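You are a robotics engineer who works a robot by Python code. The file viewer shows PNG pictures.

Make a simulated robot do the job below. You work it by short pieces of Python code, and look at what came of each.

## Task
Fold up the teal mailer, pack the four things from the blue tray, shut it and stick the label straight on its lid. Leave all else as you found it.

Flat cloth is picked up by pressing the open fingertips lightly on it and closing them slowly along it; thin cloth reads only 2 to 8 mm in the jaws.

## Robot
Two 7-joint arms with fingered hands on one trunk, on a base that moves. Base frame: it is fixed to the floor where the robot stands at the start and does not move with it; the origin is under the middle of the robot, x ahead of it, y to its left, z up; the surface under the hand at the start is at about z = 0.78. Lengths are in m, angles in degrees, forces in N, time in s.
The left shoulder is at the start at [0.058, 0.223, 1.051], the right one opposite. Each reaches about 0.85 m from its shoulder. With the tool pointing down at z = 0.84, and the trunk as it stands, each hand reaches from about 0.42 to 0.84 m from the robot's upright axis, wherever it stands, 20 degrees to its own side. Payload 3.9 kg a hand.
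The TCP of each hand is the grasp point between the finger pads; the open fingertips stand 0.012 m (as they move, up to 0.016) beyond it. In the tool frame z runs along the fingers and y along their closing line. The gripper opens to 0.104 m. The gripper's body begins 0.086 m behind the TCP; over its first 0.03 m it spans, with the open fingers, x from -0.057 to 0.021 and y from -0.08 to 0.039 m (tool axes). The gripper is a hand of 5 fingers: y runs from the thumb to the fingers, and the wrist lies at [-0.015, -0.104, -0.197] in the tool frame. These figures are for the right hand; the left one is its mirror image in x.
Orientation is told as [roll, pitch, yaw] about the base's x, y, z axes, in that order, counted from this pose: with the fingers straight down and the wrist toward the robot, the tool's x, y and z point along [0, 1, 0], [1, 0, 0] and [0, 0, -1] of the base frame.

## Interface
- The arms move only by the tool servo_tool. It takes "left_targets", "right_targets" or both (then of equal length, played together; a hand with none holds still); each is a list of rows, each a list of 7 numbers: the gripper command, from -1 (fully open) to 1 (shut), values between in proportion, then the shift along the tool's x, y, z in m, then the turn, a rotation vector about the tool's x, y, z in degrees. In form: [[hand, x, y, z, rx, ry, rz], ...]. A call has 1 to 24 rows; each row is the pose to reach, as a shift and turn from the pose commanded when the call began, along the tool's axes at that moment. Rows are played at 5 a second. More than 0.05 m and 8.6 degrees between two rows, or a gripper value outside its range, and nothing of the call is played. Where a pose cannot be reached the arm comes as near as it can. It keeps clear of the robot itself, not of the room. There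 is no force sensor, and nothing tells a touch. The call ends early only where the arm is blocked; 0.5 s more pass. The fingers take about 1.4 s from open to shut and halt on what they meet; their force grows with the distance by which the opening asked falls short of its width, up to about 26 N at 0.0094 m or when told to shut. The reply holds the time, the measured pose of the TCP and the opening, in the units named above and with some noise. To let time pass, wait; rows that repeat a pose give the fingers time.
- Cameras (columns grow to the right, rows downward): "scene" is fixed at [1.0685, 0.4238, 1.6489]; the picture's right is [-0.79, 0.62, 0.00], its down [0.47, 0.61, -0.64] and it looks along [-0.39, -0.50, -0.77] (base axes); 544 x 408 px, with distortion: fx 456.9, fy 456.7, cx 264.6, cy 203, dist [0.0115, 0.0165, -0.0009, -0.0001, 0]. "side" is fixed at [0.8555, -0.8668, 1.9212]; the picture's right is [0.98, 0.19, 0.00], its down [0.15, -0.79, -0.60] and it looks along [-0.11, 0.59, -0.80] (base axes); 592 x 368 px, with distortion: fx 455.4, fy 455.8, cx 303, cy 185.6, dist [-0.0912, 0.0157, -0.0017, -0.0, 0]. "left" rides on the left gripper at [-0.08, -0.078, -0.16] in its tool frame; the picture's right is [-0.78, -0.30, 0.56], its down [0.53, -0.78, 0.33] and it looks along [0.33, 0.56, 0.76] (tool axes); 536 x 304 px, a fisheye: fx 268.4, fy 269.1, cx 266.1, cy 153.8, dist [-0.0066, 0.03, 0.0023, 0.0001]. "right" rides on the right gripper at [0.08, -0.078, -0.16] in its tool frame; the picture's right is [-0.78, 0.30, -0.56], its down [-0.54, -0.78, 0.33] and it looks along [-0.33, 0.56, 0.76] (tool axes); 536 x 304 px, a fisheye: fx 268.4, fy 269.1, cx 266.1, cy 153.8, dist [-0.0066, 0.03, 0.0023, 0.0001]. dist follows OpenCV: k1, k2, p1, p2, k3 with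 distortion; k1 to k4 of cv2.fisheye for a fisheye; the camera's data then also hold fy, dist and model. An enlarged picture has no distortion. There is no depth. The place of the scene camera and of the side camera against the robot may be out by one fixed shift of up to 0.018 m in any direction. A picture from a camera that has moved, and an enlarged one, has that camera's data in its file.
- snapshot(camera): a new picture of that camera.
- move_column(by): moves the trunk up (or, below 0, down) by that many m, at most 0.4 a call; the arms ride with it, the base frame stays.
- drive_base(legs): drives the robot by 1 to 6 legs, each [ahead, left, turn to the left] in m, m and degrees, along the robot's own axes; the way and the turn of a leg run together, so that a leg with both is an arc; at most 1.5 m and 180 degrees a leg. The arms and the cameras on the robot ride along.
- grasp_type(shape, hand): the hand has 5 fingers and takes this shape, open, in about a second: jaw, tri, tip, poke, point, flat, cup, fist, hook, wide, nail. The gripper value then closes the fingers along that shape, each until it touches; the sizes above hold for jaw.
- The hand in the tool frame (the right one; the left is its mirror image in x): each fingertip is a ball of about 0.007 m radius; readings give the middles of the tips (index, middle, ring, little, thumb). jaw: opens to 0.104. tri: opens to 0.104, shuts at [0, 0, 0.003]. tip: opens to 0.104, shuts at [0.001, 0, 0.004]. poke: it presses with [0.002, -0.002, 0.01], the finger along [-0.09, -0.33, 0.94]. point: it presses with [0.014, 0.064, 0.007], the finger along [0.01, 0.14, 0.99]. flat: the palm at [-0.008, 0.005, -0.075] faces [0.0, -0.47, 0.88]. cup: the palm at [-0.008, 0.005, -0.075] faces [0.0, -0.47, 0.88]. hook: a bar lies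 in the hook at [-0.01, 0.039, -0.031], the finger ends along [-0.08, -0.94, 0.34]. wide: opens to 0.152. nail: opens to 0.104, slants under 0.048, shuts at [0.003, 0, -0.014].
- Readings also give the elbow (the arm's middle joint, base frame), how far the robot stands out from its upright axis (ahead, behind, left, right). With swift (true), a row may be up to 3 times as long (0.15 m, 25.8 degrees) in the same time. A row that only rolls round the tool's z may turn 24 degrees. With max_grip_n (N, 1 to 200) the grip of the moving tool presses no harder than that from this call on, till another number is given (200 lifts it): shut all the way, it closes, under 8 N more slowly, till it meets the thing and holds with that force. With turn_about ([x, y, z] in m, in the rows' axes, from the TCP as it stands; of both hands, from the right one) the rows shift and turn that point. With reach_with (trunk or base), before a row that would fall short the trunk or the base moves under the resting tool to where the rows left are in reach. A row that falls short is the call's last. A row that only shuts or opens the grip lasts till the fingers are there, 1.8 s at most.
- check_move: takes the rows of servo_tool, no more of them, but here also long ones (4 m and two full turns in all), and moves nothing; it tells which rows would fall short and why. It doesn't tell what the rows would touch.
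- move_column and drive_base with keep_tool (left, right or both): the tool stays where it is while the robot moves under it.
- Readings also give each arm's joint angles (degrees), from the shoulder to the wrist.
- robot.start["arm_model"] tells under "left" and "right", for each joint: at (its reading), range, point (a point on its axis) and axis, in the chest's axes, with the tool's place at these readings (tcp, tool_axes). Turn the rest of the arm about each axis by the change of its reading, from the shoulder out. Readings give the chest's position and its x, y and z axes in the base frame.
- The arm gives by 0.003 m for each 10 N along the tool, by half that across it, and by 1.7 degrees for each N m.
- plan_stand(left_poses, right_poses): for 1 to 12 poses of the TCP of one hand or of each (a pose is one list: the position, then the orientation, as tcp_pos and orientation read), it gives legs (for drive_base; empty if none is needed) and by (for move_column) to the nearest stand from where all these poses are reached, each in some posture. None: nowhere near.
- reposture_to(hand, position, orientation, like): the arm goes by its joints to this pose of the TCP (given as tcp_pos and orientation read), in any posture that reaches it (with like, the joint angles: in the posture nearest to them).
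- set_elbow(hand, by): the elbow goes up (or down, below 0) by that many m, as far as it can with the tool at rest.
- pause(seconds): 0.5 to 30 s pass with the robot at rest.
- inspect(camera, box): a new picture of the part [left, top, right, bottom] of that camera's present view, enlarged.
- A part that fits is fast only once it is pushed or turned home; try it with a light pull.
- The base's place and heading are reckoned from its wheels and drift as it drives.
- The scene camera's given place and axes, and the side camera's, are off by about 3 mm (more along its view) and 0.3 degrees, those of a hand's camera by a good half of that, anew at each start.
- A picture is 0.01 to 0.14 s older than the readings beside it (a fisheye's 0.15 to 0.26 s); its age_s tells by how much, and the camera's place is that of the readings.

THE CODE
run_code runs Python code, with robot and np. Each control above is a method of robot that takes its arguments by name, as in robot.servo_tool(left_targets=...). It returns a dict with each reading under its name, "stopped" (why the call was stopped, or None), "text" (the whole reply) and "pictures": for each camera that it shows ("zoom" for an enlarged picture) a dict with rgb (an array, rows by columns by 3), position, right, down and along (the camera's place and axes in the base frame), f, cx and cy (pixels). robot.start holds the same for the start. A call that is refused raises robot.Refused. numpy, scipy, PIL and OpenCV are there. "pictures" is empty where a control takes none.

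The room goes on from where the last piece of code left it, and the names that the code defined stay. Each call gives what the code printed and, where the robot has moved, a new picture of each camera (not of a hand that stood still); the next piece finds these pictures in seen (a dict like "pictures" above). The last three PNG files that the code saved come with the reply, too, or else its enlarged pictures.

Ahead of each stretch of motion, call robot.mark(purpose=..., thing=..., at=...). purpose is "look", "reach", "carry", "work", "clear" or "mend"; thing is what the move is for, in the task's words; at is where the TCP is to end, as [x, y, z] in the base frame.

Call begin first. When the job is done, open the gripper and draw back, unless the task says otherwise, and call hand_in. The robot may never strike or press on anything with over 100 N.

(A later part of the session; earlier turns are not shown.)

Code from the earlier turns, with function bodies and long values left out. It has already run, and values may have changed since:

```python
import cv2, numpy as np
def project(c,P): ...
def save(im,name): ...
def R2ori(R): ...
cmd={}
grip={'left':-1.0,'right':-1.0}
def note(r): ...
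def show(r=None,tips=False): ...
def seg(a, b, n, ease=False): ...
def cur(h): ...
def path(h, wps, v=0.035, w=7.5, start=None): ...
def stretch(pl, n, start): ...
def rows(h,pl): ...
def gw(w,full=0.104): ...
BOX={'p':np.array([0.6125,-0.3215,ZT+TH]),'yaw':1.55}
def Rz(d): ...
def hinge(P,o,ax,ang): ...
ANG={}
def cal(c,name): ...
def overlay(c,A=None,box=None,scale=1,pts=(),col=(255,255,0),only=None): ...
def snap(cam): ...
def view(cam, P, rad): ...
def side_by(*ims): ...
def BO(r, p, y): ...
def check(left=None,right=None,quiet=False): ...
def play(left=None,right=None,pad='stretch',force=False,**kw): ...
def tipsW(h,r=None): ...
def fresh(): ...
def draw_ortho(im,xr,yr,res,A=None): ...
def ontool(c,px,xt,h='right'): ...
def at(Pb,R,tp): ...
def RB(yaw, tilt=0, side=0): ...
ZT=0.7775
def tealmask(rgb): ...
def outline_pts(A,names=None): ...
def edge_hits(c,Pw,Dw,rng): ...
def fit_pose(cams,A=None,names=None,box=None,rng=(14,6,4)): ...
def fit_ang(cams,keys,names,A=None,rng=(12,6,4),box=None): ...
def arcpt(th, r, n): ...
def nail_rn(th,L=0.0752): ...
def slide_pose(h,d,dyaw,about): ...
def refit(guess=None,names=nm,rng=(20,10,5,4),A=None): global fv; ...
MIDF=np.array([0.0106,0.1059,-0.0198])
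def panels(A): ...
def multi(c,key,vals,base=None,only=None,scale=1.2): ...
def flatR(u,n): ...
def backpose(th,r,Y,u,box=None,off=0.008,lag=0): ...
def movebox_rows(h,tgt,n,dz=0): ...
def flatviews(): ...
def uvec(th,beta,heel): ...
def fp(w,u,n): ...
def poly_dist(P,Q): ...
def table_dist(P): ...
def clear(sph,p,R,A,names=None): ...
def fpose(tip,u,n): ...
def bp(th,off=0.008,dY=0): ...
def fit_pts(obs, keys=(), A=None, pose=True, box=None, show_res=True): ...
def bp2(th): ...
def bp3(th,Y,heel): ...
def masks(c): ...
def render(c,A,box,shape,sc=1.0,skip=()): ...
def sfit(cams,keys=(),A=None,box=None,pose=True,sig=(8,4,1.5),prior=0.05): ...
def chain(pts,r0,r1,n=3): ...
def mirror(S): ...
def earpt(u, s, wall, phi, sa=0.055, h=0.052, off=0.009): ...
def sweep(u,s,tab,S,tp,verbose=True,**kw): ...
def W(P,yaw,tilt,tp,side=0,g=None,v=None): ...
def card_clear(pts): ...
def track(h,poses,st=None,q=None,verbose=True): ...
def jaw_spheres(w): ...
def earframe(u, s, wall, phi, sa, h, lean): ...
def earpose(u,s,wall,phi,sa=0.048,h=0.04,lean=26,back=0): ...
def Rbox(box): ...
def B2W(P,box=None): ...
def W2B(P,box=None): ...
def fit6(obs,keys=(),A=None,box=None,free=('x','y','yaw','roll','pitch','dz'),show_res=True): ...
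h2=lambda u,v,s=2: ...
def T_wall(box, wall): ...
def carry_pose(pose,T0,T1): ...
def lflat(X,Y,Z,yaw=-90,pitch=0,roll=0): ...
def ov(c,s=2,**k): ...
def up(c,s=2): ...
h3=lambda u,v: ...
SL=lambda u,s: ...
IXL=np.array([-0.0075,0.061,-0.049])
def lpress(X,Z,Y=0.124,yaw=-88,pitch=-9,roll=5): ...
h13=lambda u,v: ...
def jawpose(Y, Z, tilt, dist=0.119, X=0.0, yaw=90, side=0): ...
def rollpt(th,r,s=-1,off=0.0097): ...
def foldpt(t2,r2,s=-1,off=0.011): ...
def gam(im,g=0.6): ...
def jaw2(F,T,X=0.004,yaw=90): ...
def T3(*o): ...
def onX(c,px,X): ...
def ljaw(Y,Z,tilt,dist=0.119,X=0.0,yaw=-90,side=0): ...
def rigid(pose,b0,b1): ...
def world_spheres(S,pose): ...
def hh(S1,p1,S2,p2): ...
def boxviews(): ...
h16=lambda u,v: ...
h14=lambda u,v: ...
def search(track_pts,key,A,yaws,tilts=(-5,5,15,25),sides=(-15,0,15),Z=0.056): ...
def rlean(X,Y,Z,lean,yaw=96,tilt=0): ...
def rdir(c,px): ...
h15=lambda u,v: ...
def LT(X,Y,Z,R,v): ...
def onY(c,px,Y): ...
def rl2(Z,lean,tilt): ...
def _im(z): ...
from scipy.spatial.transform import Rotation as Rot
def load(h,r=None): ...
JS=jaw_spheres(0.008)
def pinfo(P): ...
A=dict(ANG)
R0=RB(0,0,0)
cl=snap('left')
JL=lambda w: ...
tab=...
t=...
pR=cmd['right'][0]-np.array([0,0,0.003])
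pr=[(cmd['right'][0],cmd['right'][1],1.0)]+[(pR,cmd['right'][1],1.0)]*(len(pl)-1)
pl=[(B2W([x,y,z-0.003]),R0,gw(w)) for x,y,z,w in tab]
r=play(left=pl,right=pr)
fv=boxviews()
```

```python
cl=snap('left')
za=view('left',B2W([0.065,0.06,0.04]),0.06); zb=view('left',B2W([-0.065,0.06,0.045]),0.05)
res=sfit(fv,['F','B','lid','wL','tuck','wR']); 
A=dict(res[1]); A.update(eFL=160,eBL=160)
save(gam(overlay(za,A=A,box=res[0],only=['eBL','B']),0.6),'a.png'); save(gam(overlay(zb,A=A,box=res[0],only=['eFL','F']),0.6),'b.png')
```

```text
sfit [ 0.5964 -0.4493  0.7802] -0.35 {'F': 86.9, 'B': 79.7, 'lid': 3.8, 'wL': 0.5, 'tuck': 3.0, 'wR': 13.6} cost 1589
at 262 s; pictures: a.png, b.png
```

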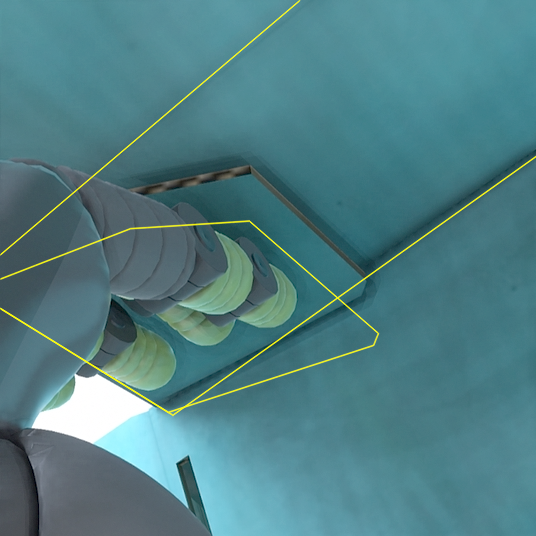

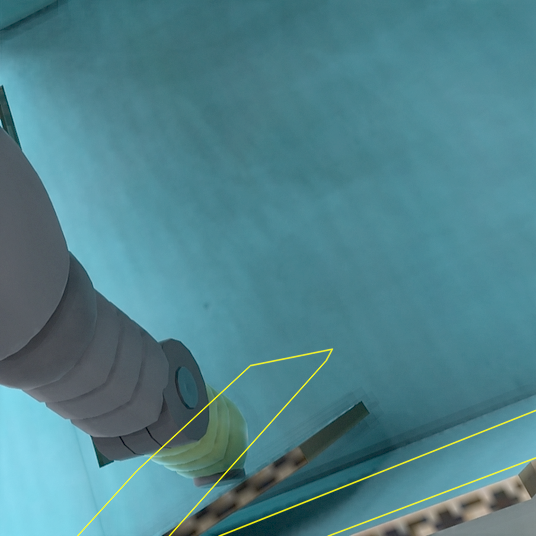

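```python
BOX.update(res[0]); ANG.update(F=85,B=85,lid=-1,wL=8,wR=12,tuck=3,eFL=88,eBL=88)
def SA(S): return np.array([list(s[0])+[s[1]] if len(s)==2 else list(s) for s in S])
def pdist(P,poly):
    poly=np.asarray(poly); c=poly.mean(0); n=np.zeros(3)
    for i in range(len(poly)): n+=np.cross(poly[i]-c,poly[(i+1)%len(poly)]-c)
    n/=np.linalg.norm(n); h=(P-c)@n; Q=P-np.outer(h,n)
    ins=np.ones(len(P),bool); dm=np.full(len(P),9.)
    for i in range(len(poly)):
        a,b=poly[i],poly[(i+1)%len(poly)]; e=b-a
        ins&=(np.cross(e,Q-a)@n)>=0
        t=np.clip((P-a)@e/(e@e),0,1); dm=np.minimum(dm,np.linalg.norm(P-a-np.outer(t,e),axis=1))
    return np.where(ins,np.abs(h),dm)
def RX(d): return Rot.from_euler('x',d,degrees=True).as_matrix()
def rolled(P,rho):
    o=np.array([0,-0.121,0]); return (np.asarray(P)-o)@RX(rho).T+o
def toW(P):
    P=np.asarray(P,float); return P@Rz(BOX['yaw']).T+B2W([0,0,0])
def clr(S,pose,A,names,rho=0):
    S=SA(S); P=pose[0]+S[:,:3]@pose[1].T; PP=panels(A); out={}
    for k in names: out[k]=int(round(1000*(pdist(P,toW(rolled(PP[k],rho)))-S[:,3]-0.0012).min()))
    out['tab']=int(1000*(P[:,2]-S[:,3]-ZT).min()); return out
print(np.round(SA(JL(0.104))[15:25],3))
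q=ljaw(0.2,0.1,35); print(np.round(W2B(q[0]),4),np.round(R2ori(q[1]),1),q[2:], MIDF if 'MIDF' in globals() else None, IXL)
print(rollpt(45,0.14,1),rollpt(90,0.127,1),foldpt(0,0.05,1),foldpt(55,0.04,1),foldpt(90,0.036,1))
A=dict(ANG); A.update(oL=90,iL=45); print(np.round(panels(A)['oL'],3),np.round(panels(A)['iL'],3))
print(card_clear(np.array([[0.457,0.003,0.935],[0.5,-0.1,0.9]])))
t=track('left',[q[:2]]); print(t)
```

```text
[[-0.004  0.028 -0.076  0.01 ]
 [-0.004  0.039 -0.065  0.009]
 [-0.005  0.05  -0.054  0.009]
 [-0.005  0.06  -0.043  0.009]
 [-0.005  0.061 -0.034  0.009]
 [-0.005  0.062 -0.025  0.008]
 [-0.006  0.063 -0.017  0.008]
 [-0.006  0.062 -0.01   0.008]
 [-0.006  0.06  -0.004  0.008]
 [-0.006  0.059  0.003  0.008]]
[-0.0101  0.2508  0.0694] [ -0.7 -35.  -90.1] (-1.0,) [ 0.0106  0.1059 -0.0198] [-0.0075  0.061  -0.049 ]
(np.float64(0.22555388514362618), np.float64(0.09483601358860713)) (np.float64(0.12940000000000002), np.float64(0.1297)) (np.float64(0.1277), np.float64(0.129)) (np.float64(0.09024325902830183), np.float64(0.11095372994122076)) (np.float64(0.0807), np.float64(0.09))
[[-0.08   0.12   0.003]
 [-0.08   0.12   0.079]
 [ 0.08   0.12   0.079]
 [ 0.08   0.12   0.003]] [[-0.076  0.117  0.084]
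 [-0.073  0.064  0.137]
 [ 0.073  0.064  0.137]
 [ 0.076  0.117  0.084]]
Traceback (most recent call last):
  File "code173", line 26, in <module>
    print(card_clear(np.array([[0.457,0.003,0.935],[0.5,-0.1,0.9]])))
          ~~~~~~~~~~^^^^^^^^^^^^^^^^^^^^^^^^^^^^^^^^^^^^^^^^^^^^^^^^
  File "code67", line 5, in card_clear
    P=np.vstack([np.linspace(pts[1],pts[3],8),np.linspace(pts[3],pts[5],10)]); return min(poly_dist(P,Q).min() for Q in CARD)-0.052
                                    ~~~^^^
IndexError: index 3 is out of bounds for axis 0 with size 2
at 262 s; pictures: none, as the robot has not moved
```

```python
IXO=np.array([-0.006,0.059,0.003])
def lpose(P,yaw,tilt,side=0,tp=IXO):
    R=RB(yaw,tilt,side); return (toW(P)-R@tp,R)
def pol(th,r,X,rho):
    return rolled(np.array([X,0.1197+r*np.cos(np.radians(th)),0.0027+r*np.sin(np.radians(th))]),rho)
A=dict(ANG); A.update(oL=-2,iL=0)
for rho in (19,):
  for yaw in (-45,-55,-65):
    for tilt in (38,45):
      for X in (-0.045,):
        p1=lpose(pol(-8,0.140,X,rho),yaw,tilt); p0=lpose(pol(-7,0.172,X,rho),yaw,tilt)
        print(rho,yaw,tilt,X,clr(JL(0.104),p1,A,['iL'],rho),clr(JL(0.104),p0,A,['iL'],rho),np.round(p0[0],3))
        t=track('left',[p0,p1])
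print(t)
```

```text
19 -45 38 -0.045 {'iL': -9, 'tab': 26} {'iL': 12, 'tab': 36} [ 0.524 -0.136  0.86 ]
  e 0.000 0.0 [ 60.  91. -99. 118.  40.  24.  23.] elb [0.19 0.15 1.14] wr [0.39 0.02 0.95] card 0.086
  e 0.000 0.0 [ 58.  87. -99. 121.  53.  20.   7.] elb [0.21 0.14 1.12] wr [ 0.39 -0.01  0.94] card 0.085
19 -45 45 -0.045 {'iL': -8, 'tab': 16} {'iL': 12, 'tab': 25} [ 0.527 -0.139  0.855]
  e 0.000 0.0 [ 52.  88. -96. 114.  47.  34.  13.] elb [0.2  0.14 1.13] wr [0.39 0.03 0.92] card 0.074
  e 0.000 0.0 [ 50.  84. -95. 117.  55.  31.   3.] elb [0.22 0.14 1.11] wr [ 0.39 -0.01  0.91] card 0.073
19 -55 38 -0.045 {'iL': -9, 'tab': 26} {'iL': 12, 'tab': 36} [ 0.531 -0.131  0.86 ]
  e 0.000 0.0 [ 59.  88. -94. 110.  14.  32.  47.] elb [0.21 0.14 1.13] wr [0.43 0.05 0.95] card 0.055
  e 0.000 0.0 [ 57.  85. -93. 113.  18.  27.  42.] elb [0.22 0.14 1.12] wr [0.43 0.02 0.94] card 0.050
19 -55 45 -0.045 {'iL': -8, 'tab': 16} {'iL': 12, 'tab': 25} [ 0.534 -0.135  0.855]
  e 0.000 0.0 [ 53.  85. -92. 106.  25.  40.  35.] elb [0.22 0.14 1.12] wr [0.43 0.05 0.92] card 0.042
  e 0.000 0.0 [ 51.  82. -91. 109.  29.  36.  29.] elb [0.23 0.14 1.1 ] wr [0.43 0.02 0.91] card 0.037
19 -65 38 -0.045 {'iL': -9, 'tab': 26} {'iL': 12, 'tab': 36} [ 0.539 -0.128  0.86 ]
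  e 0.000 0.0 [ 63.  83. -94. 101.   1.  44.  59.] elb [0.23 0.14 1.12] wr [0.47 0.06 0.95] card 0.021
  e 0.000 0.0 [ 62.  81. -94. 104.   2.  38.  56.] elb [0.24 0.14 1.11] wr [0.47 0.03 0.94] card 0.015
19 -65 45 -0.045 {'iL': -8, 'tab': 16} {'iL': 12, 'tab': 25} [ 0.541 -0.132  0.855]
  e 0.000 0.0 [ 56.  81. -91.  97.  11.  50.  48.] elb [0.24 0.14 1.1 ] wr [0.47 0.07 0.92] card 0.007
  e 0.000 0.0 [ 55.  78. -91. 100.  12.  45.  46.] elb [0.25 0.13 1.09] wr [0.47 0.04 0.91] card 0.002
[array([ 56.3779,  80.5568, -91.3361,  97.0262,  10.5869,  50.0206,  48.4187]), array([ 55.1982,  78.175 , -91.2668, 100.0289,  12.1887,  44.9501,  45.5725])]
at 262 s; pictures: none, as the robot has not moved
```

```python
A=dict(ANG); A.update(oL=0,iL=0)
pS=lpose(pol(-6,0.176,-0.045,18),-55,38)
wps=[(B2W([-0.004,0.078,0.075]),R0,gw(0.08),0.015),(B2W([-0.012,0.10,0.108]),RB(-3,2,0),gw(0.08),0.022),(B2W([-0.05,0.21,0.115]),RB(-30,20,0),-1.0,0.04),(pS[0],pS[1],-1.0,0.035)]
pl=path('left',wps)
for q in pl: print(np.round(W2B(q[0]),3),round(q[2],2),clr(JL(0.104*(1-q[2])/2),q,A,['lid','wL','B','F','eFL','eBL']))
t=track('left',[q[:2] for q in pl])
print(check(left=pl))
```

```text
[-0.001  0.072  0.062] -0.77 {'lid': 17, 'wL': 19, 'B': 17, 'F': 12, 'eFL': 34, 'eBL': -4, 'tab': 50}
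[-0.004  0.078  0.075] -0.54 {'lid': 23, 'wL': 25, 'B': 26, 'F': 20, 'eFL': 31, 'eBL': 4, 'tab': 63}
[-0.008  0.089  0.092] -0.54 {'lid': 30, 'wL': 29, 'B': 38, 'F': 23, 'eFL': 21, 'eBL': 9, 'tab': 79}
[-0.012  0.1    0.108] -0.54 {'lid': 36, 'wL': 33, 'B': 49, 'F': 28, 'eFL': 23, 'eBL': 24, 'tab': 95}
[-0.02   0.122  0.109] -0.63 {'lid': 46, 'wL': 36, 'B': 56, 'F': 23, 'eFL': 19, 'eBL': 27, 'tab': 93}
[-0.027  0.144  0.111] -0.72 {'lid': 59, 'wL': 40, 'B': 67, 'F': 36, 'eFL': 36, 'eBL': 34, 'tab': 91}
[-0.035  0.166  0.112] -0.82 {'lid': 74, 'wL': 48, 'B': 79, 'F': 60, 'eFL': 55, 'eBL': 46, 'tab': 89}
[-0.042  0.188  0.114] -0.91 {'lid': 90, 'wL': 58, 'B': 95, 'F': 85, 'eFL': 64, 'eBL': 61, 'tab': 86}
[-0.05   0.21   0.115] -1.0 {'lid': 107, 'wL': 70, 'B': 112, 'F': 105, 'eFL': 76, 'eBL': 78, 'tab': 84}
[-0.053  0.233  0.108] -1.0 {'lid': 125, 'wL': 83, 'B': 126, 'F': 110, 'eFL': 86, 'eBL': 91, 'tab': 73}
[-0.057  0.255  0.101] -1.0 {'lid': 144, 'wL': 98, 'B': 143, 'F': 118, 'eFL': 100, 'eBL': 107, 'tab': 63}
[-0.06   0.278  0.094] -1.0 {'lid': 164, 'wL': 116, 'B': 161, 'F': 130, 'eFL': 116, 'eBL': 125, 'tab': 52}
[-0.064  0.3    0.087] -1.0 {'lid': 185, 'wL': 135, 'B': 181, 'F': 145, 'eFL': 135, 'eBL': 145, 'tab': 42}
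[-0.067  0.323  0.08 ] -1.0 {'lid': 207, 'wL': 154, 'B': 201, 'F': 161, 'eFL': 155, 'eBL': 166, 'tab': 32}
  e 0.000 0.0 [ 70.  26. -86. 114.  31. -90.  85.] elb [ 0.46 -0.06  1.03] wr [ 0.49 -0.36  1.04] card 0.091
  e 0.000 0.0 [ 71.  27. -85. 116.  33. -91.  85.] elb [ 0.46 -0.05  1.04] wr [ 0.49 -0.35  1.05] card 0.091
  e 0.000 0.0 [ 72.  30. -84. 119.  34. -91.  83.] elb [ 0.45 -0.04  1.04] wr [ 0.48 -0.34  1.06] card 0.091
  e 0.000 0.0 [ 74.  32. -83. 123.  35. -91.  82.] elb [ 0.45 -0.02  1.05] wr [ 0.48 -0.33  1.08] card 0.094
  e 0.000 0.0 [ 72.  40. -84. 128.  32. -84.  78.] elb [0.43 0.01 1.06] wr [ 0.46 -0.29  1.07] card 0.110
  e 0.000 0.0 [ 71.  48. -84. 133.  28. -76.  74.] elb [0.4  0.05 1.06] wr [ 0.45 -0.25  1.07] card 0.133
  e 0.000 0.0 [ 70.  57. -85. 136.  25. -66.  70.] elb [0.36 0.08 1.07] wr [ 0.43 -0.21  1.06] card 0.154
  e 0.000 0.0 [ 68.  65. -86. 138.  22. -54.  66.] elb [0.32 0.11 1.08] wr [ 0.42 -0.18  1.05] card 0.168
  e 0.000 0.0 [ 67.  74. -87. 138.  19. -40.  62.] elb [0.28 0.13 1.1 ] wr [ 0.41 -0.14  1.04] card 0.169
  e 0.000 0.0 [ 64.  80. -89. 135.  16. -24.  60.] elb [0.25 0.14 1.11] wr [ 0.41 -0.1   1.02] card 0.144
  e 0.000 0.0 [ 61.  85. -89. 130.  11.  -9.  60.] elb [0.22 0.14 1.12] wr [ 0.42 -0.06  1.01] card 0.114
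  e 0.000 0.0 [ 55.  87. -85. 124.  20.   6.  47.] elb [0.21 0.14 1.13] wr [ 0.42 -0.02  0.99] card 0.088
  e 0.000 0.0 [ 54.  88. -87. 117.  15.  20.  49.] elb [0.2  0.14 1.13] wr [0.42 0.02 0.97] card 0.068
  e 0.000 0.0 [ 53.  88. -88. 109.  13.  33.  47.] elb [0.2  0.14 1.13] wr [0.43 0.05 0.95] card 0.054
True
at 262 s; pictures: scene, side
```

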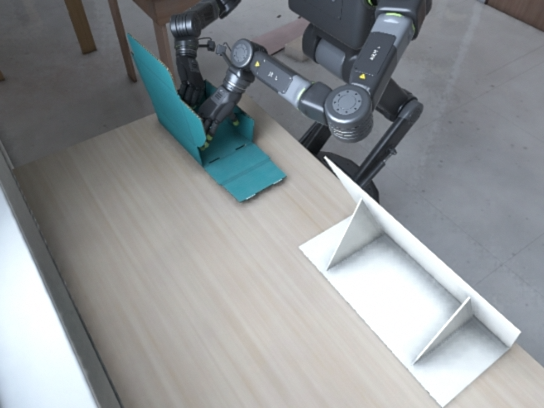

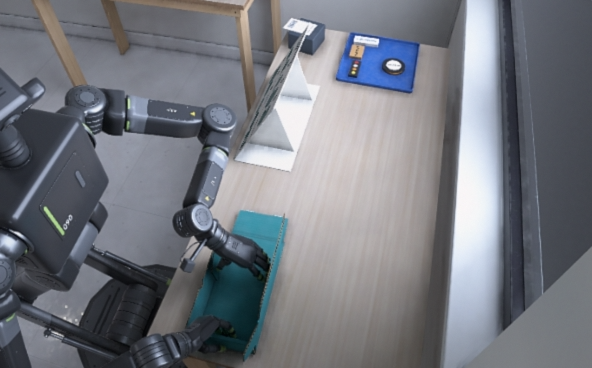

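```python
robot.mark(purpose='clear',thing='left ears of the teal mailer',at=[float(x) for x in pl[4][0]])
plrest=pl[5:]
r=play(left=pl[:5]); show(r); load('right',r)
fv=boxviews(); res=sfit(fv,['F','B','lid','wL','tuck','wR'])
cl=snap('left')
save(gam(overlay(cl,A=res[1],box=res[0],scale=2),0.7),'a.png'); save(overlay(fv[0],A=res[1],box=res[0],scale=1.5),'b.png'); save(gam(overlay(fv[1],A=res[1],box=res[0],scale=1.5),0.8),'c.png')
```

```text
t 263.4 stopped None base [0.1521, -0.4076, -0.6] chest [0.1353, -0.4055, 1.1505]
  left [ 0.5763 -0.3261  0.8906] [-1.0, -5.6, -9.8] w 0.0865 d(mm) [-1.3  1.1  3.7] da 1.2 q [ 73  41 -83 129  32 -84  78] elb [0.42 0.02 1.06]
  right [ 0.5925 -0.5661  0.7978] [-34.8, 2.2, 91.4] w 0.0077 d(mm) [ 0.  -0.9  3.8] da 1.2 q [ 18  41 -28 116  57 -59 -67] elb [ 0.26 -0.84  0.91]
right F(box) [ 6.  -6.  16.8] rot dev(box) [ 0.4   0.04 -1.1 ] M [ 0.24  0.02 -0.65] tcp box [-0.0032 -0.1168  0.0203]
sfit [ 0.5955 -0.4493  0.7802] -0.11 {'F': 86.5, 'B': 80.1, 'lid': 2.5, 'wL': 17.8, 'tuck': 5.4, 'wR': 14.0} cost 1438
at 263 s; pictures: scene, left, side, a.png, b.png, c.png
```

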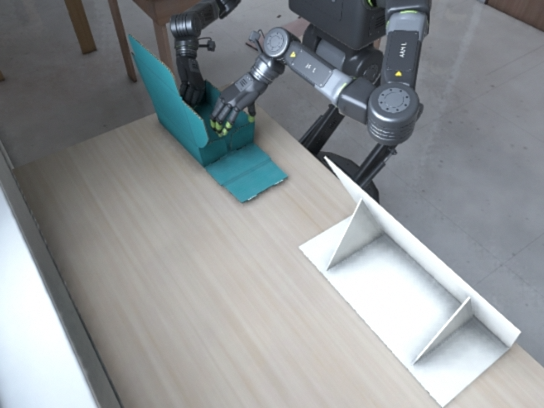

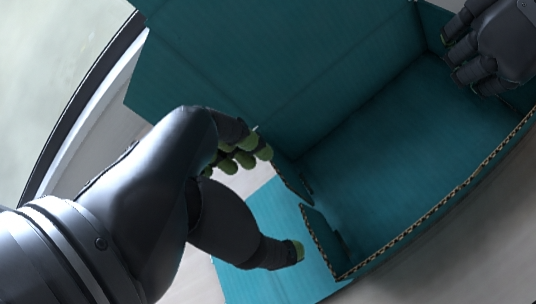

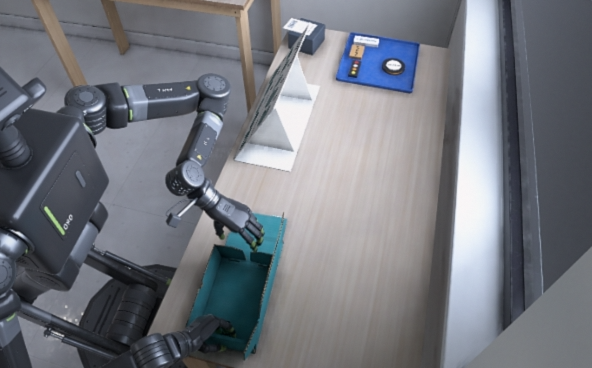

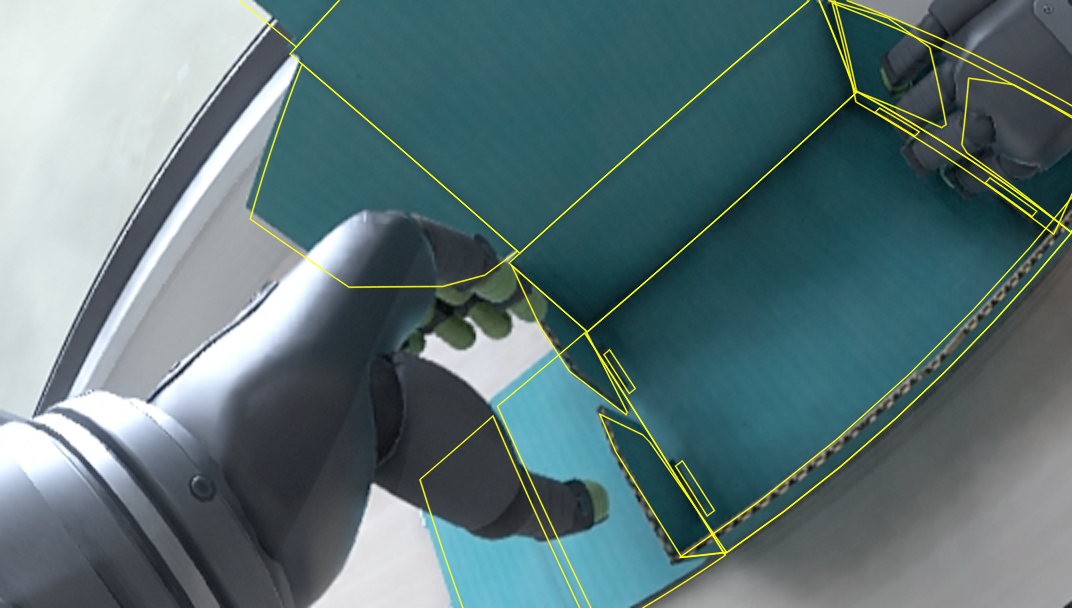

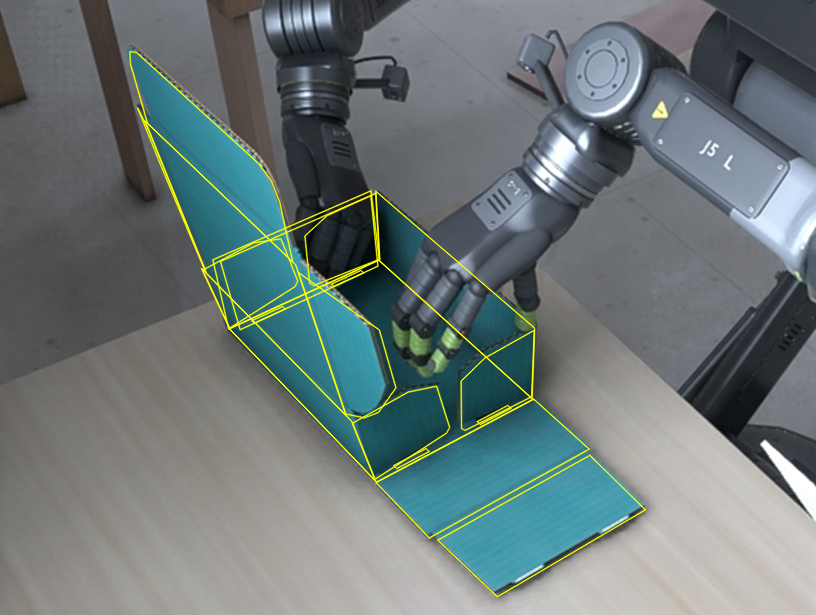

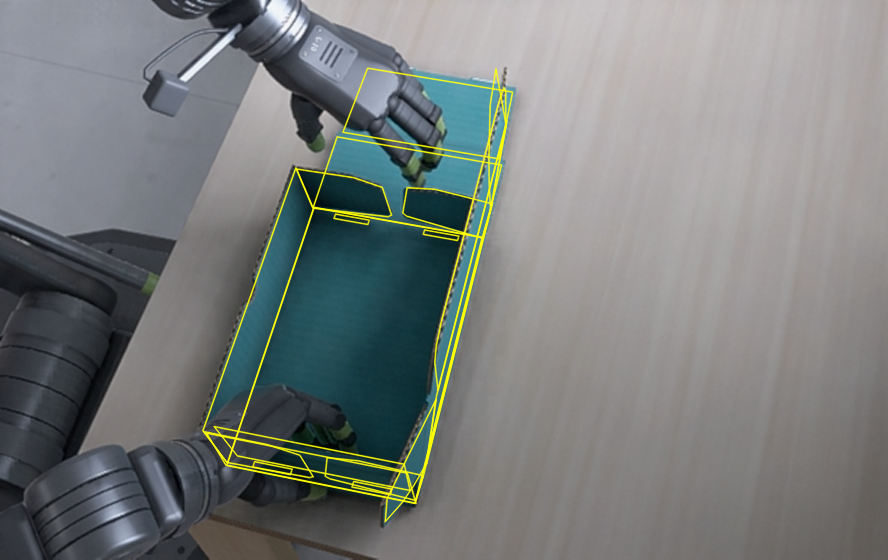

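```python
BOX.update(res[0]); ANG.update(F=86,B=80,lid=2,wL=11)
pR=cmd['right'][0]+np.array([0.0005,-0.0005,0.003])
robot.mark(purpose='work',thing='back wall of the teal mailer',at=[float(x) for x in pR])
r=play(right=[(pR,cmd['right'][1],gw(0.014))]*2); show(r); load('right',r)
fv=boxviews(); res=sfit(fv,['F','B','lid','tuck','wR'])
cl=snap('left')
za=view('left',B2W([0.085,0.14,0.15]),0.09)
save(gam(overlay(za,A=res[1],box=res[0],only=['wL','lid','B','eBL']),0.7),'a.png')
zb=view('left',B2W([0.06,-0.115,0.04]),0.06); save(gam(overlay(zb,A=res[1],box=res[0],only=['B']),0.55),'b.png')
```

```text
t 264.3 stopped None base [0.152, -0.4076, -0.6] chest [0.1358, -0.4058, 1.1505]
  left [ 0.5768 -0.3247  0.8894] [-1.0, -5.4, -9.7] w 0.0865 d(mm) [-0.8  2.5  2.5] da 1.1 q [ 73  41 -83 129  32 -84  78] elb [0.42 0.01 1.06]
  right [ 0.592  -0.5665  0.7978] [-34.7, 2.1, 91.6] w 0.0143 d(mm) [-1.  -0.8  0.8] da 1.0 q [ 18  41 -28 116  58 -59 -68] elb [ 0.25 -0.84  0.91]
right F(box) [-4.3 -5.3  2. ] rot dev(box) [ 0.5   0.14 -0.9 ] M [ 0.29  0.08 -0.53] tcp box [-0.0033 -0.1172  0.0203]
sfit [ 0.594  -0.4515  0.7802] 0.81 {'F': 86.6, 'B': 83.2, 'lid': 0.8, 'tuck': -2.2, 'wR': 10.7} cost 1334
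at 264 s; pictures: scene, right, side, a.png, b.png
```

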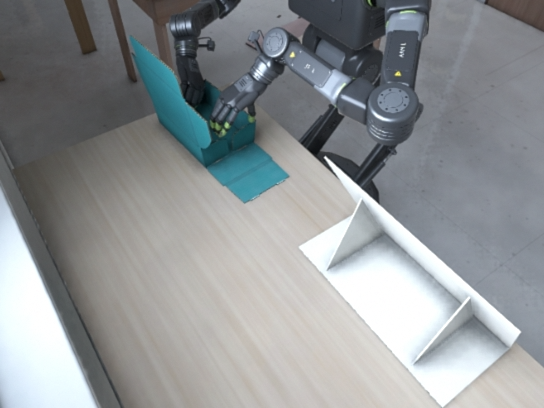

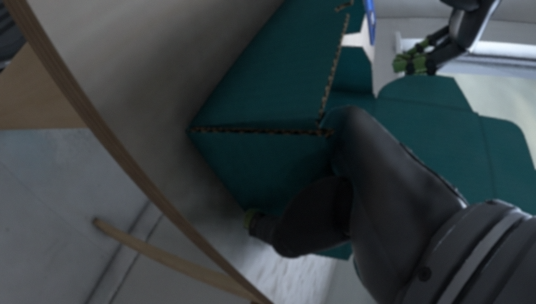

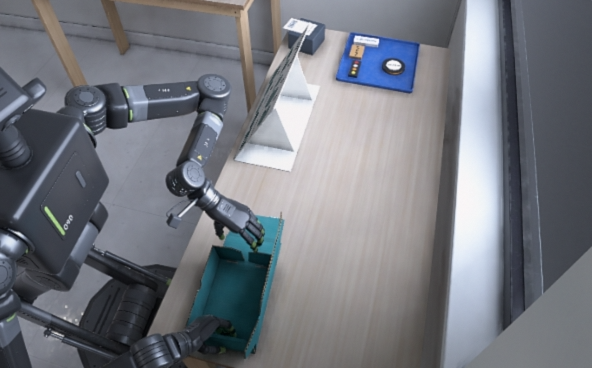

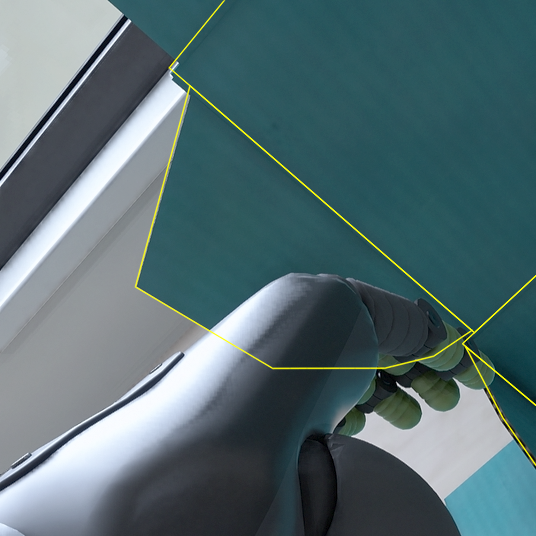

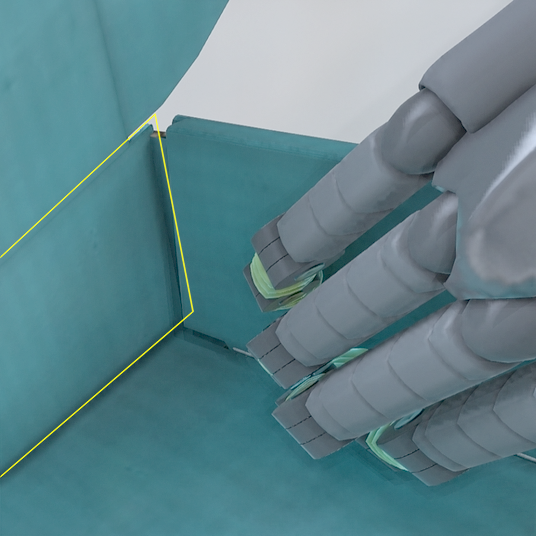

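```python
BOX.update(res[0]); ANG.update(F=86.5,B=83.2,lid=0.8,wL=11,tuck=0,wR=11)
zs=view('scene',B2W([0.0,0.118,0.06]),0.07); zd=view('side',B2W([0.0,0.118,0.06]),0.06)
save(gam(overlay(zs,only=['eFL','eBL'],scale=1.6),0.7),'a.png'); save(gam(overlay(zd,only=['eFL','eBL'],scale=1.6),0.6),'b.png')
zr=view('right',B2W([0.0,0.118,0.075]),0.07); save(gam(overlay(zr,only=['eFL','eBL','F'],scale=1.3),0.6),'c.png')
print(np.round(panels(ANG)['eBL'],4))
```

```text
[[0.0795 0.118  0.0047]
 [0.0091 0.1205 0.0131]
 [0.0056 0.1206 0.0175]
 [0.0116 0.1206 0.0682]
 [0.0369 0.1198 0.0772]
 [0.0879 0.118  0.0752]]
at 264 s; pictures: a.png, b.png, c.png
```

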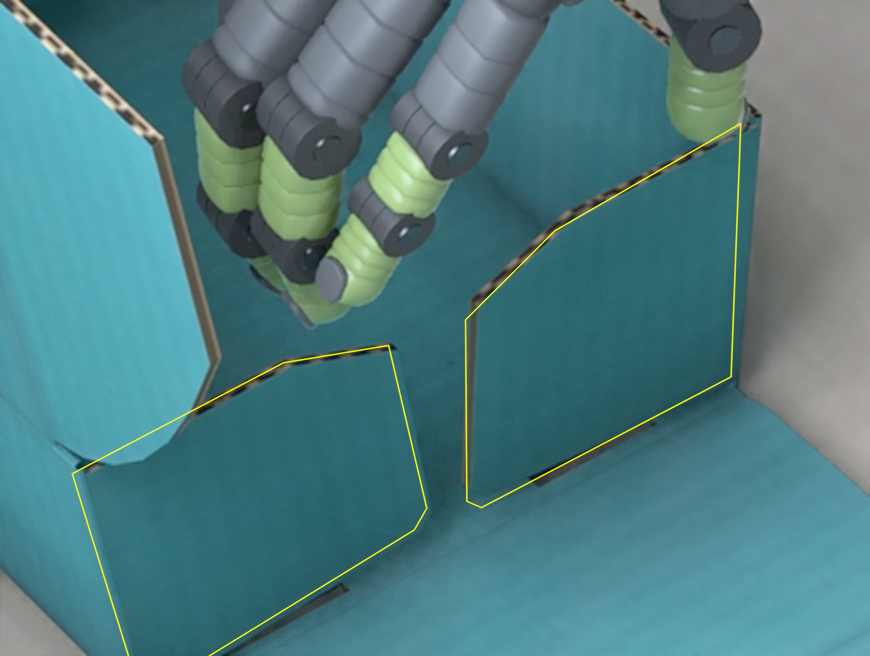

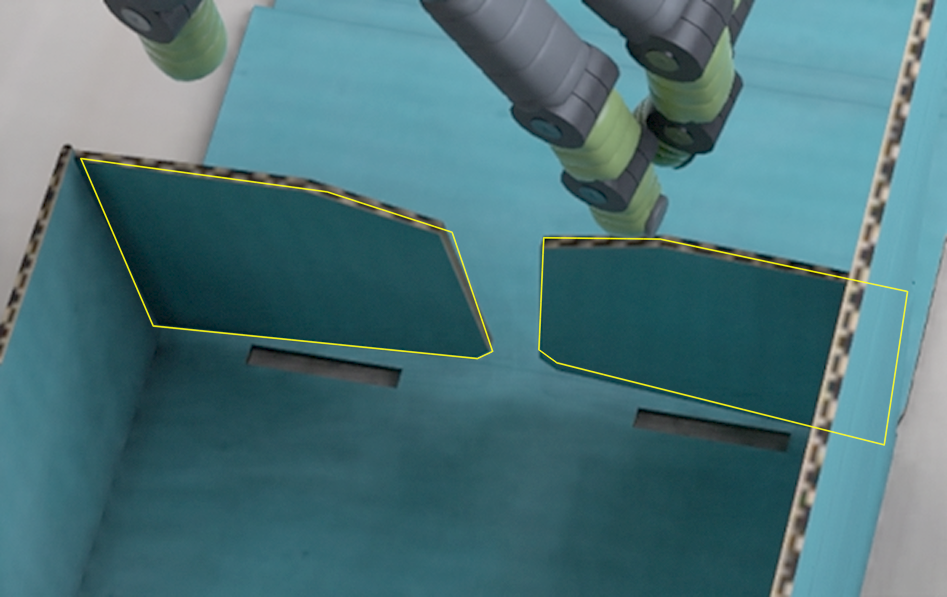

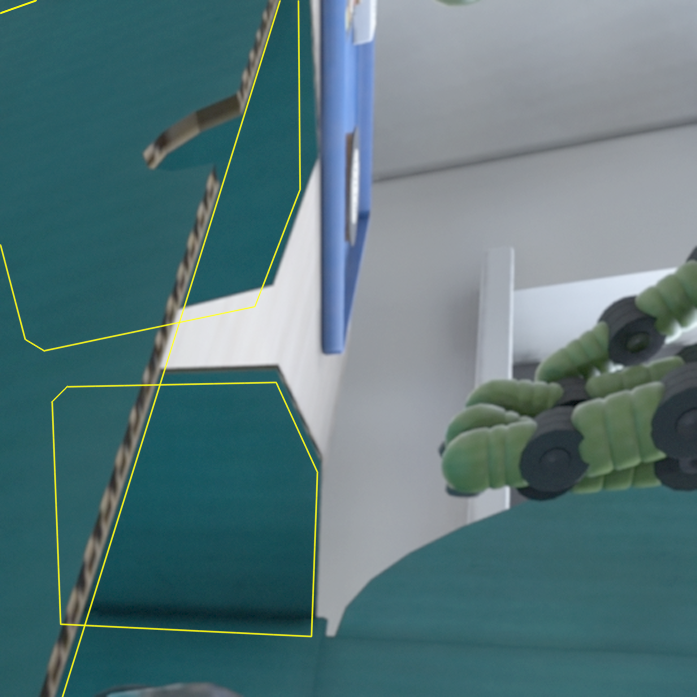

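```python
BOX.update(p=np.array([0.595,-0.4505,0.7802]),yaw=0.2); ANG.update(F=84,B=83)
RH0=(cmd['right'][0].copy(),cmd['right'][1].copy())
def rroll(rho,dz=0.0,base=None):
    b=base or RH0
    o=toW([0,-0.121,0]); ax=Rz(BOX['yaw'])@np.array([1.,0,0]); Q=Rot.from_rotvec(ax*np.radians(rho)).as_matrix()
    return (o+Q@(b[0]-o)+np.array([0,0,dz]),Q@b[1])
A=dict(ANG); A.update(oL=0,iL=0)
pS=lpose(pol(-6,0.184,-0.045,18),-55,38)
wps=[(B2W([-0.05,0.21,0.118]),RB(-30,20,0),-1.0,0.04),(pS[0],pS[1],-1.0,0.035)]
pl=path('left',wps); n=len(pl); pl=pl+[pl[-1]]*3
rhos=[0]*(n-3)+[2,5,9,13,16.5,19]
pr=[rroll(x,-0.0005)+(1.0,) for x in rhos]
for q,x,qr in zip(pl,rhos,pr): print(np.round(W2B(q[0]),3),x,clr(JL(0.104*(1-q[2])/2),q,A,['iL','oL','wL','eBL','eFL'],x), clr(JS,qr,A,['F'],x))
t=track('right',[q[:2] for q in pr[-6:]])
print(check(left=pl,right=pr))
```

```text
[-0.025  0.145  0.112] 0 {'iL': 98, 'oL': 88, 'wL': 37, 'eBL': 34, 'eFL': 38, 'tab': 92} {'F': 13, 'tab': 5}
[-0.033  0.167  0.114] 0 {'iL': 89, 'oL': 87, 'wL': 46, 'eBL': 47, 'eFL': 56, 'tab': 90} {'F': 13, 'tab': 5}
[-0.042  0.188  0.116] 0 {'iL': 86, 'oL': 87, 'wL': 57, 'eBL': 62, 'eFL': 66, 'tab': 88} {'F': 13, 'tab': 5}
[-0.05   0.21   0.118] 0 {'iL': 86, 'oL': 94, 'wL': 69, 'eBL': 79, 'eFL': 78, 'tab': 87} {'F': 13, 'tab': 5}
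[-0.053  0.234  0.111] 0 {'iL': 76, 'oL': 99, 'wL': 83, 'eBL': 93, 'eFL': 89, 'tab': 76} {'F': 13, 'tab': 5}
[-0.057  0.258  0.103] 0 {'iL': 67, 'oL': 111, 'wL': 100, 'eBL': 110, 'eFL': 104, 'tab': 65} {'F': 13, 'tab': 5}
[-0.06   0.282  0.096] 2 {'iL': 56, 'oL': 110, 'wL': 124, 'eBL': 129, 'eFL': 121, 'tab': 55} {'F': 13, 'tab': 5}
[-0.064  0.306  0.089] 5 {'iL': 63, 'oL': 104, 'wL': 154, 'eBL': 152, 'eFL': 144, 'tab': 44} {'F': 13, 'tab': 6}
[-0.067  0.331  0.081] 9 {'iL': 44, 'oL': 106, 'wL': 192, 'eBL': 179, 'eFL': 172, 'tab': 34} {'F': 13, 'tab': 7}
[-0.067  0.331  0.081] 13 {'iL': 22, 'oL': 99, 'wL': 207, 'eBL': 180, 'eFL': 174, 'tab': 34} {'F': 13, 'tab': 7}
[-0.067  0.331  0.081] 16.5 {'iL': 19, 'oL': 99, 'wL': 220, 'eBL': 182, 'eFL': 176, 'tab': 34} {'F': 13, 'tab': 6}
[-0.067  0.331  0.081] 19 {'iL': 28, 'oL': 101, 'wL': 229, 'eBL': 185, 'eFL': 177, 'tab': 34} {'F': 13, 'tab': 6}
  e 0.000 0.0 [ 17.  42. -27. 115.  61. -57. -70.] elb [ 0.25 -0.84  0.91] wr [ 0.5  -0.67  0.97] card 0.643
  e 0.000 0.0 [ 15.  42. -25. 114.  65. -54. -73.] elb [ 0.24 -0.84  0.91] wr [ 0.5  -0.68  0.96] card 0.653
  e 0.000 0.0 [ 14.  43. -23. 113.  71. -52. -77.] elb [ 0.23 -0.84  0.91] wr [ 0.5  -0.7   0.95] card 0.665
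  e 0.000 0.0 [ 12.  43. -21. 111.  77. -50. -81.] elb [ 0.23 -0.84  0.91] wr [ 0.5  -0.71  0.94] card 0.677
  e 0.000 0.0 [ 10.  42. -19. 109.  82. -49. -85.] elb [ 0.22 -0.84  0.91] wr [ 0.5  -0.72  0.94] card 0.687
  e 0.000 0.0 [  9.  42. -18. 108.  86. -49. -89.] elb [ 0.22 -0.84  0.9 ] wr [ 0.5  -0.72  0.93] card 0.694
True
at 264 s; pictures: scene, side
```

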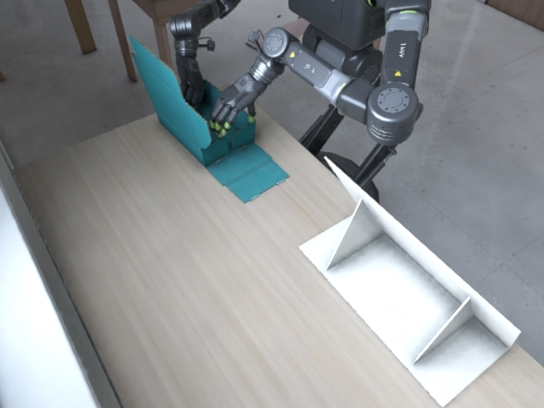

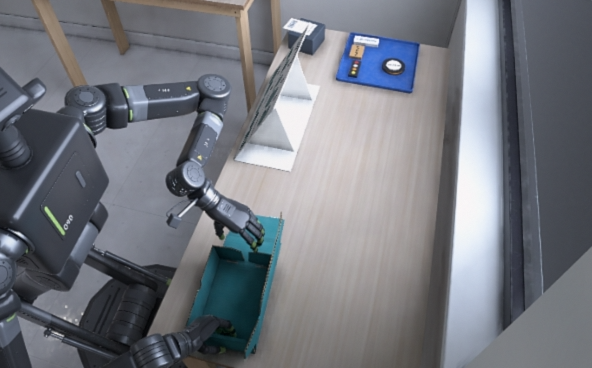

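```python
robot.mark(purpose='reach',thing='left side wall of the teal mailer',at=[float(x) for x in pl[-1][0]])
r=play(left=pl,right=pr); show(r,tips=True); load('right',r)
zs=view('scene',B2W([0.0,0.12,0.09]),0.22); zd=view('side',B2W([0.0,0.12,0.09]),0.20)
save(zs['rgb'],'a.png'); save(zd['rgb'],'b.png')
```

```text
t 268.6 stopped None base [0.152, -0.4076, -0.6] chest [0.1348, -0.405, 1.1507]
  left [ 0.5263 -0.12    0.8605] [0.1, -38.2, -55.8] w 0.0964 d(mm) [-0.5  0.2  1.8] da 1.0 q [ 21  89 -56 109  14  34  47] elb [0.2  0.14 1.13]
    tips [[-0.0063, 0.0542, 0.0042], [0.0108, 0.0587, 0.0036], [0.0284, 0.0601, 0.0003], [0.0432, 0.0571, -0.018], [0.0006, -0.0589, 0.0009]]
  right [ 0.5932 -0.5724  0.7971] [-35.3, -16.8, 91.8] w 0.008 d(mm) [ 0.2 -0.  -0.2] da 0.9 q [ 10  43 -19 109  86 -47 -88] elb [ 0.22 -0.84  0.91]
    tips [[0.0062, 0.0099, 0.0017], [-0.0092, 0.0084, 0.0037], [-0.0281, 0.0077, -0.0002], [-0.0419, 0.0104, -0.0132], [0.001, -0.0084, 0.0026]]
right F(box) [ 0.7 -0.3 -0.8] rot dev(box) [ 0.41  0.31 -0.71] M [ 0.24  0.18 -0.42] tcp box [-0.0022 -0.1219  0.0196]
at 269 s; pictures: scene, right, left, side, a.png, b.png
```

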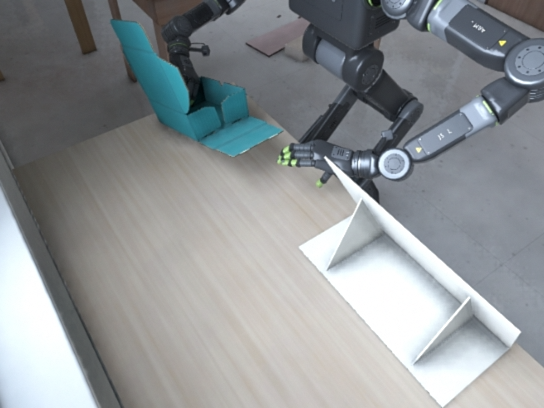

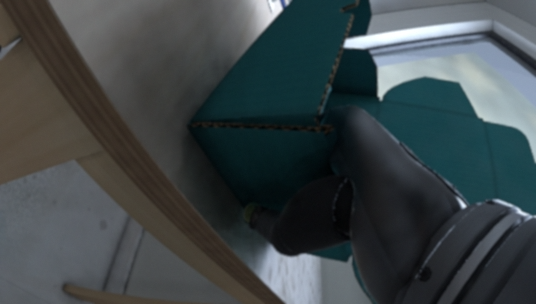

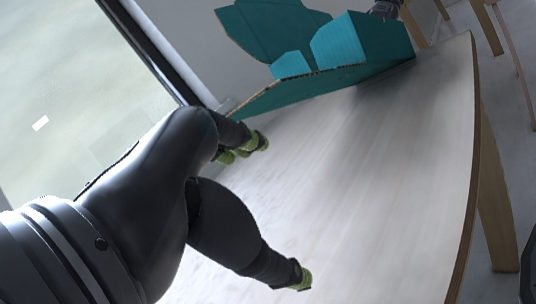

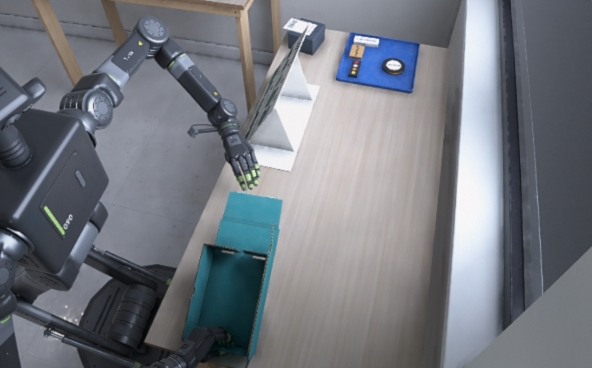

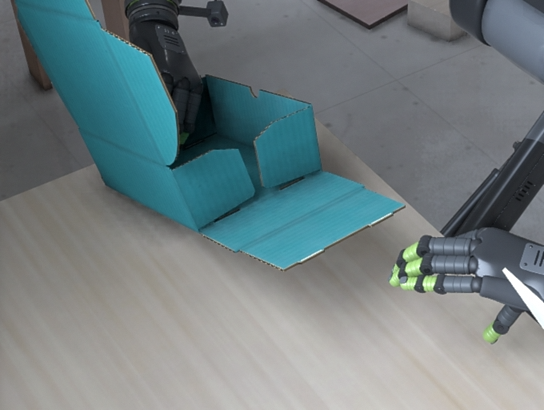

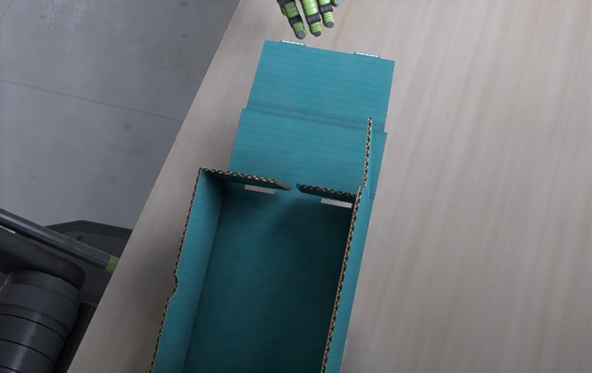

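```python
obs={'tipF':((405,207),(265,41)),'tipB':((283,269),(394,60)),'midF':((364,187),(242,109)),'midB':((235,252),(386,132)),'FLtop':((311,105),(201,168))}
for k,(a,b) in obs.items():
    P=T3((zs,a),(zd,b)); print(k,np.round(W2B(P),4))
print('index',np.round(W2B(tipsW('left',r)[0]),4))
for rho in (18,20,22):
    PP=panels(A); print(rho,np.round(rolled(PP['iL'],rho),4)[[1,2]],np.round(rolled(PP['F'],rho),4)[2])
```

```text
tipF [-0.0713  0.2523  0.1423]
tipB [0.0757 0.2512 0.1458]
midF [-0.0792  0.1778  0.114 ]
midB [0.0822 0.1772 0.116 ]
FLtop [-0.086   0.0779  0.1557]
index [-0.0484  0.2893  0.1131]
18 [[-0.073   0.2566  0.1255]
 [ 0.073   0.2566  0.1255]] [-0.0872  0.0824  0.1476]
20 [[-0.073   0.252   0.1386]
 [ 0.073   0.252   0.1386]] [-0.0872  0.0771  0.1546]
22 [[-0.073   0.2469  0.1516]
 [ 0.073   0.2469  0.1516]] [-0.0872  0.0716  0.1614]
at 269 s; pictures: none, as the robot has not moved
```

```python
T1=[(20,-6,0.166,-0.034,-56,38),(19,-4,0.150,-0.022,-57,38),(17,1,0.139,-0.014,-58,38),(14,9,0.136,-0.012,-60,38),(10.5,18,0.136,-0.012,-62,38),(7,28,0.136,-0.011,-65,38),(3.5,38,0.135,-0.010,-68,38),(0.5,48,0.134,-0.009,-72,38),(0,57,0.133,-0.008,-77,38),(0,66,0.131,-0.006,-82,38),(0,74,0.130,-0.005,-86,38),(0,81,0.128,-0.004,-89,38),(0,85,0.127,-0.003,-90,38)]
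pl=[lpose(pol(al,rr,X,rho),yaw,tl)+(-1.0,) for rho,al,rr,X,yaw,tl in T1]
dzs=[0,0,0,-0.001,-0.002,-0.003,-0.005,-0.007,-0.008,-0.008,-0.008,-0.008,-0.008]
hr=[18.5,17.5,15.3,12,8,4,0.5,-2.5,-4,-4,-4,-4,-4]
pr=[rroll(x,dz)+(1.0,) for x,dz in zip(hr,dzs)]
for q,t in zip(pl,T1):
    A=dict(ANG); A.update(iL=0)
    for th in np.arange(-2,100,1.0):
        A['oL']=th
        if clr(JL(0.104),q,A,['iL'],t[0])['iL']>=0 and th>t[1]: break
    print(t[:3],'rest',th,np.round(W2B(q[0]+q[1]@IXO),3),clr(JL(0.104),q,A,['oL','wL','eBL'],t[0]))
t=track('left',[q[:2] for q in pl])
print(check(left=pl,right=pr))
```

```text
(20, -6, 0.166) rest -2.0 [-0.034  0.265  0.125] {'oL': 81, 'wL': 207, 'eBL': 163, 'tab': 44}
(19, -4, 0.15) rest 4.0 [-0.022  0.251  0.12 ] {'oL': 67, 'wL': 186, 'eBL': 145, 'tab': 39}
(17, 1, 0.139) rest 11.0 [-0.014  0.241  0.116] {'oL': 57, 'wL': 168, 'eBL': 131, 'tab': 35}
(14, 9, 0.136) rest 19.0 [-0.012  0.237  0.114] {'oL': 54, 'wL': 153, 'eBL': 126, 'tab': 33}
(10.5, 18, 0.136) rest 27.0 [-0.012  0.235  0.111] {'oL': 53, 'wL': 138, 'eBL': 121, 'tab': 30}
(7, 28, 0.136) rest 35.0 [-0.011  0.229  0.11 ] {'oL': 52, 'wL': 118, 'eBL': 113, 'tab': 29}
(3.5, 38, 0.135) rest 45.0 [-0.01   0.22   0.107] {'oL': 51, 'wL': 95, 'eBL': 100, 'tab': 26}
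(0.5, 48, 0.134) rest 54.0 [-0.009  0.208  0.105] {'oL': 50, 'wL': 71, 'eBL': 89, 'tab': 24}
(0, 57, 0.133) rest 62.0 [-0.008  0.192  0.114] {'oL': 49, 'wL': 51, 'eBL': 79, 'tab': 33}
(0, 66, 0.131) rest 70.0 [-0.006  0.173  0.122] {'oL': 47, 'wL': 36, 'eBL': 66, 'tab': 41}
(0, 74, 0.13) rest 78.0 [-0.005  0.156  0.128] {'oL': 46, 'wL': 31, 'eBL': 58, 'tab': 47}
(0, 81, 0.128) rest 85.0 [-0.004  0.14   0.129] {'oL': 44, 'wL': 29, 'eBL': 50, 'tab': 48}
(0, 85, 0.127) rest 89.0 [-0.003  0.131  0.129] {'oL': 43, 'wL': 27, 'eBL': 47, 'tab': 48}
  e 0.000 0.0 [ 26.  86. -56. 111.   5.  30.  56.] elb [0.2  0.15 1.11] wr [0.44 0.04 0.96] card 0.051
  e 0.000 0.0 [ 29.  82. -58. 109.  -1.  28.  62.] elb [0.21 0.14 1.09] wr [0.46 0.02 0.95] card 0.034
  e 0.000 0.0 [ 32.  79. -59. 108.  -5.  28.  66.] elb [0.22 0.14 1.08] wr [0.47 0.02 0.95] card 0.022
  e 0.000 0.0 [ 34.  78. -61. 106.  -9.  31.  68.] elb [0.23 0.14 1.08] wr [0.48 0.02 0.95] card 0.012
  e 0.000 0.0 [ 36.  76. -62. 104. -11.  33.  70.] elb [0.24 0.13 1.07] wr [0.49 0.02 0.95] card 0.004
  e 0.000 0.0 [ 39.  74. -63. 101. -14.  37.  73.] elb [0.25 0.13 1.07] wr [0.5  0.02 0.94] card -0.009
  e 0.000 0.0 [ 41.  72. -64.  99. -17.  40.  75.] elb [0.26 0.13 1.06] wr [0.51 0.01 0.94] card -0.021
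  e 0.000 0.0 [ 44.  69. -66.  96. -21.  44.  77.] elb [0.27 0.12 1.05] wr [0.53 0.   0.94] card -0.033
  e 0.000 0.0 [ 48.  65. -67.  93. -24.  48.  80.] elb [0.29 0.11 1.04] wr [ 0.55 -0.01  0.95] card -0.026
  e 0.000 0.0 [ 53.  61. -69.  91. -27.  52.  83.] elb [0.31 0.1  1.04] wr [ 0.58 -0.02  0.96] card -0.021
  e 0.000 0.0 [ 55.  58. -70.  88. -29.  56.  85.] elb [0.33 0.09 1.04] wr [ 0.6  -0.04  0.96] card -0.011
  e 0.000 0.0 [ 57.  54. -71.  86. -30.  58.  85.] elb [0.35 0.07 1.03] wr [ 0.61 -0.06  0.96] card -0.003
  e 0.000 0.0 [ 58.  53. -71.  85. -31.  58.  86.] elb [0.35 0.07 1.03] wr [ 0.62 -0.07  0.96] card 0.003
True
at 271 s; pictures: scene, side
```

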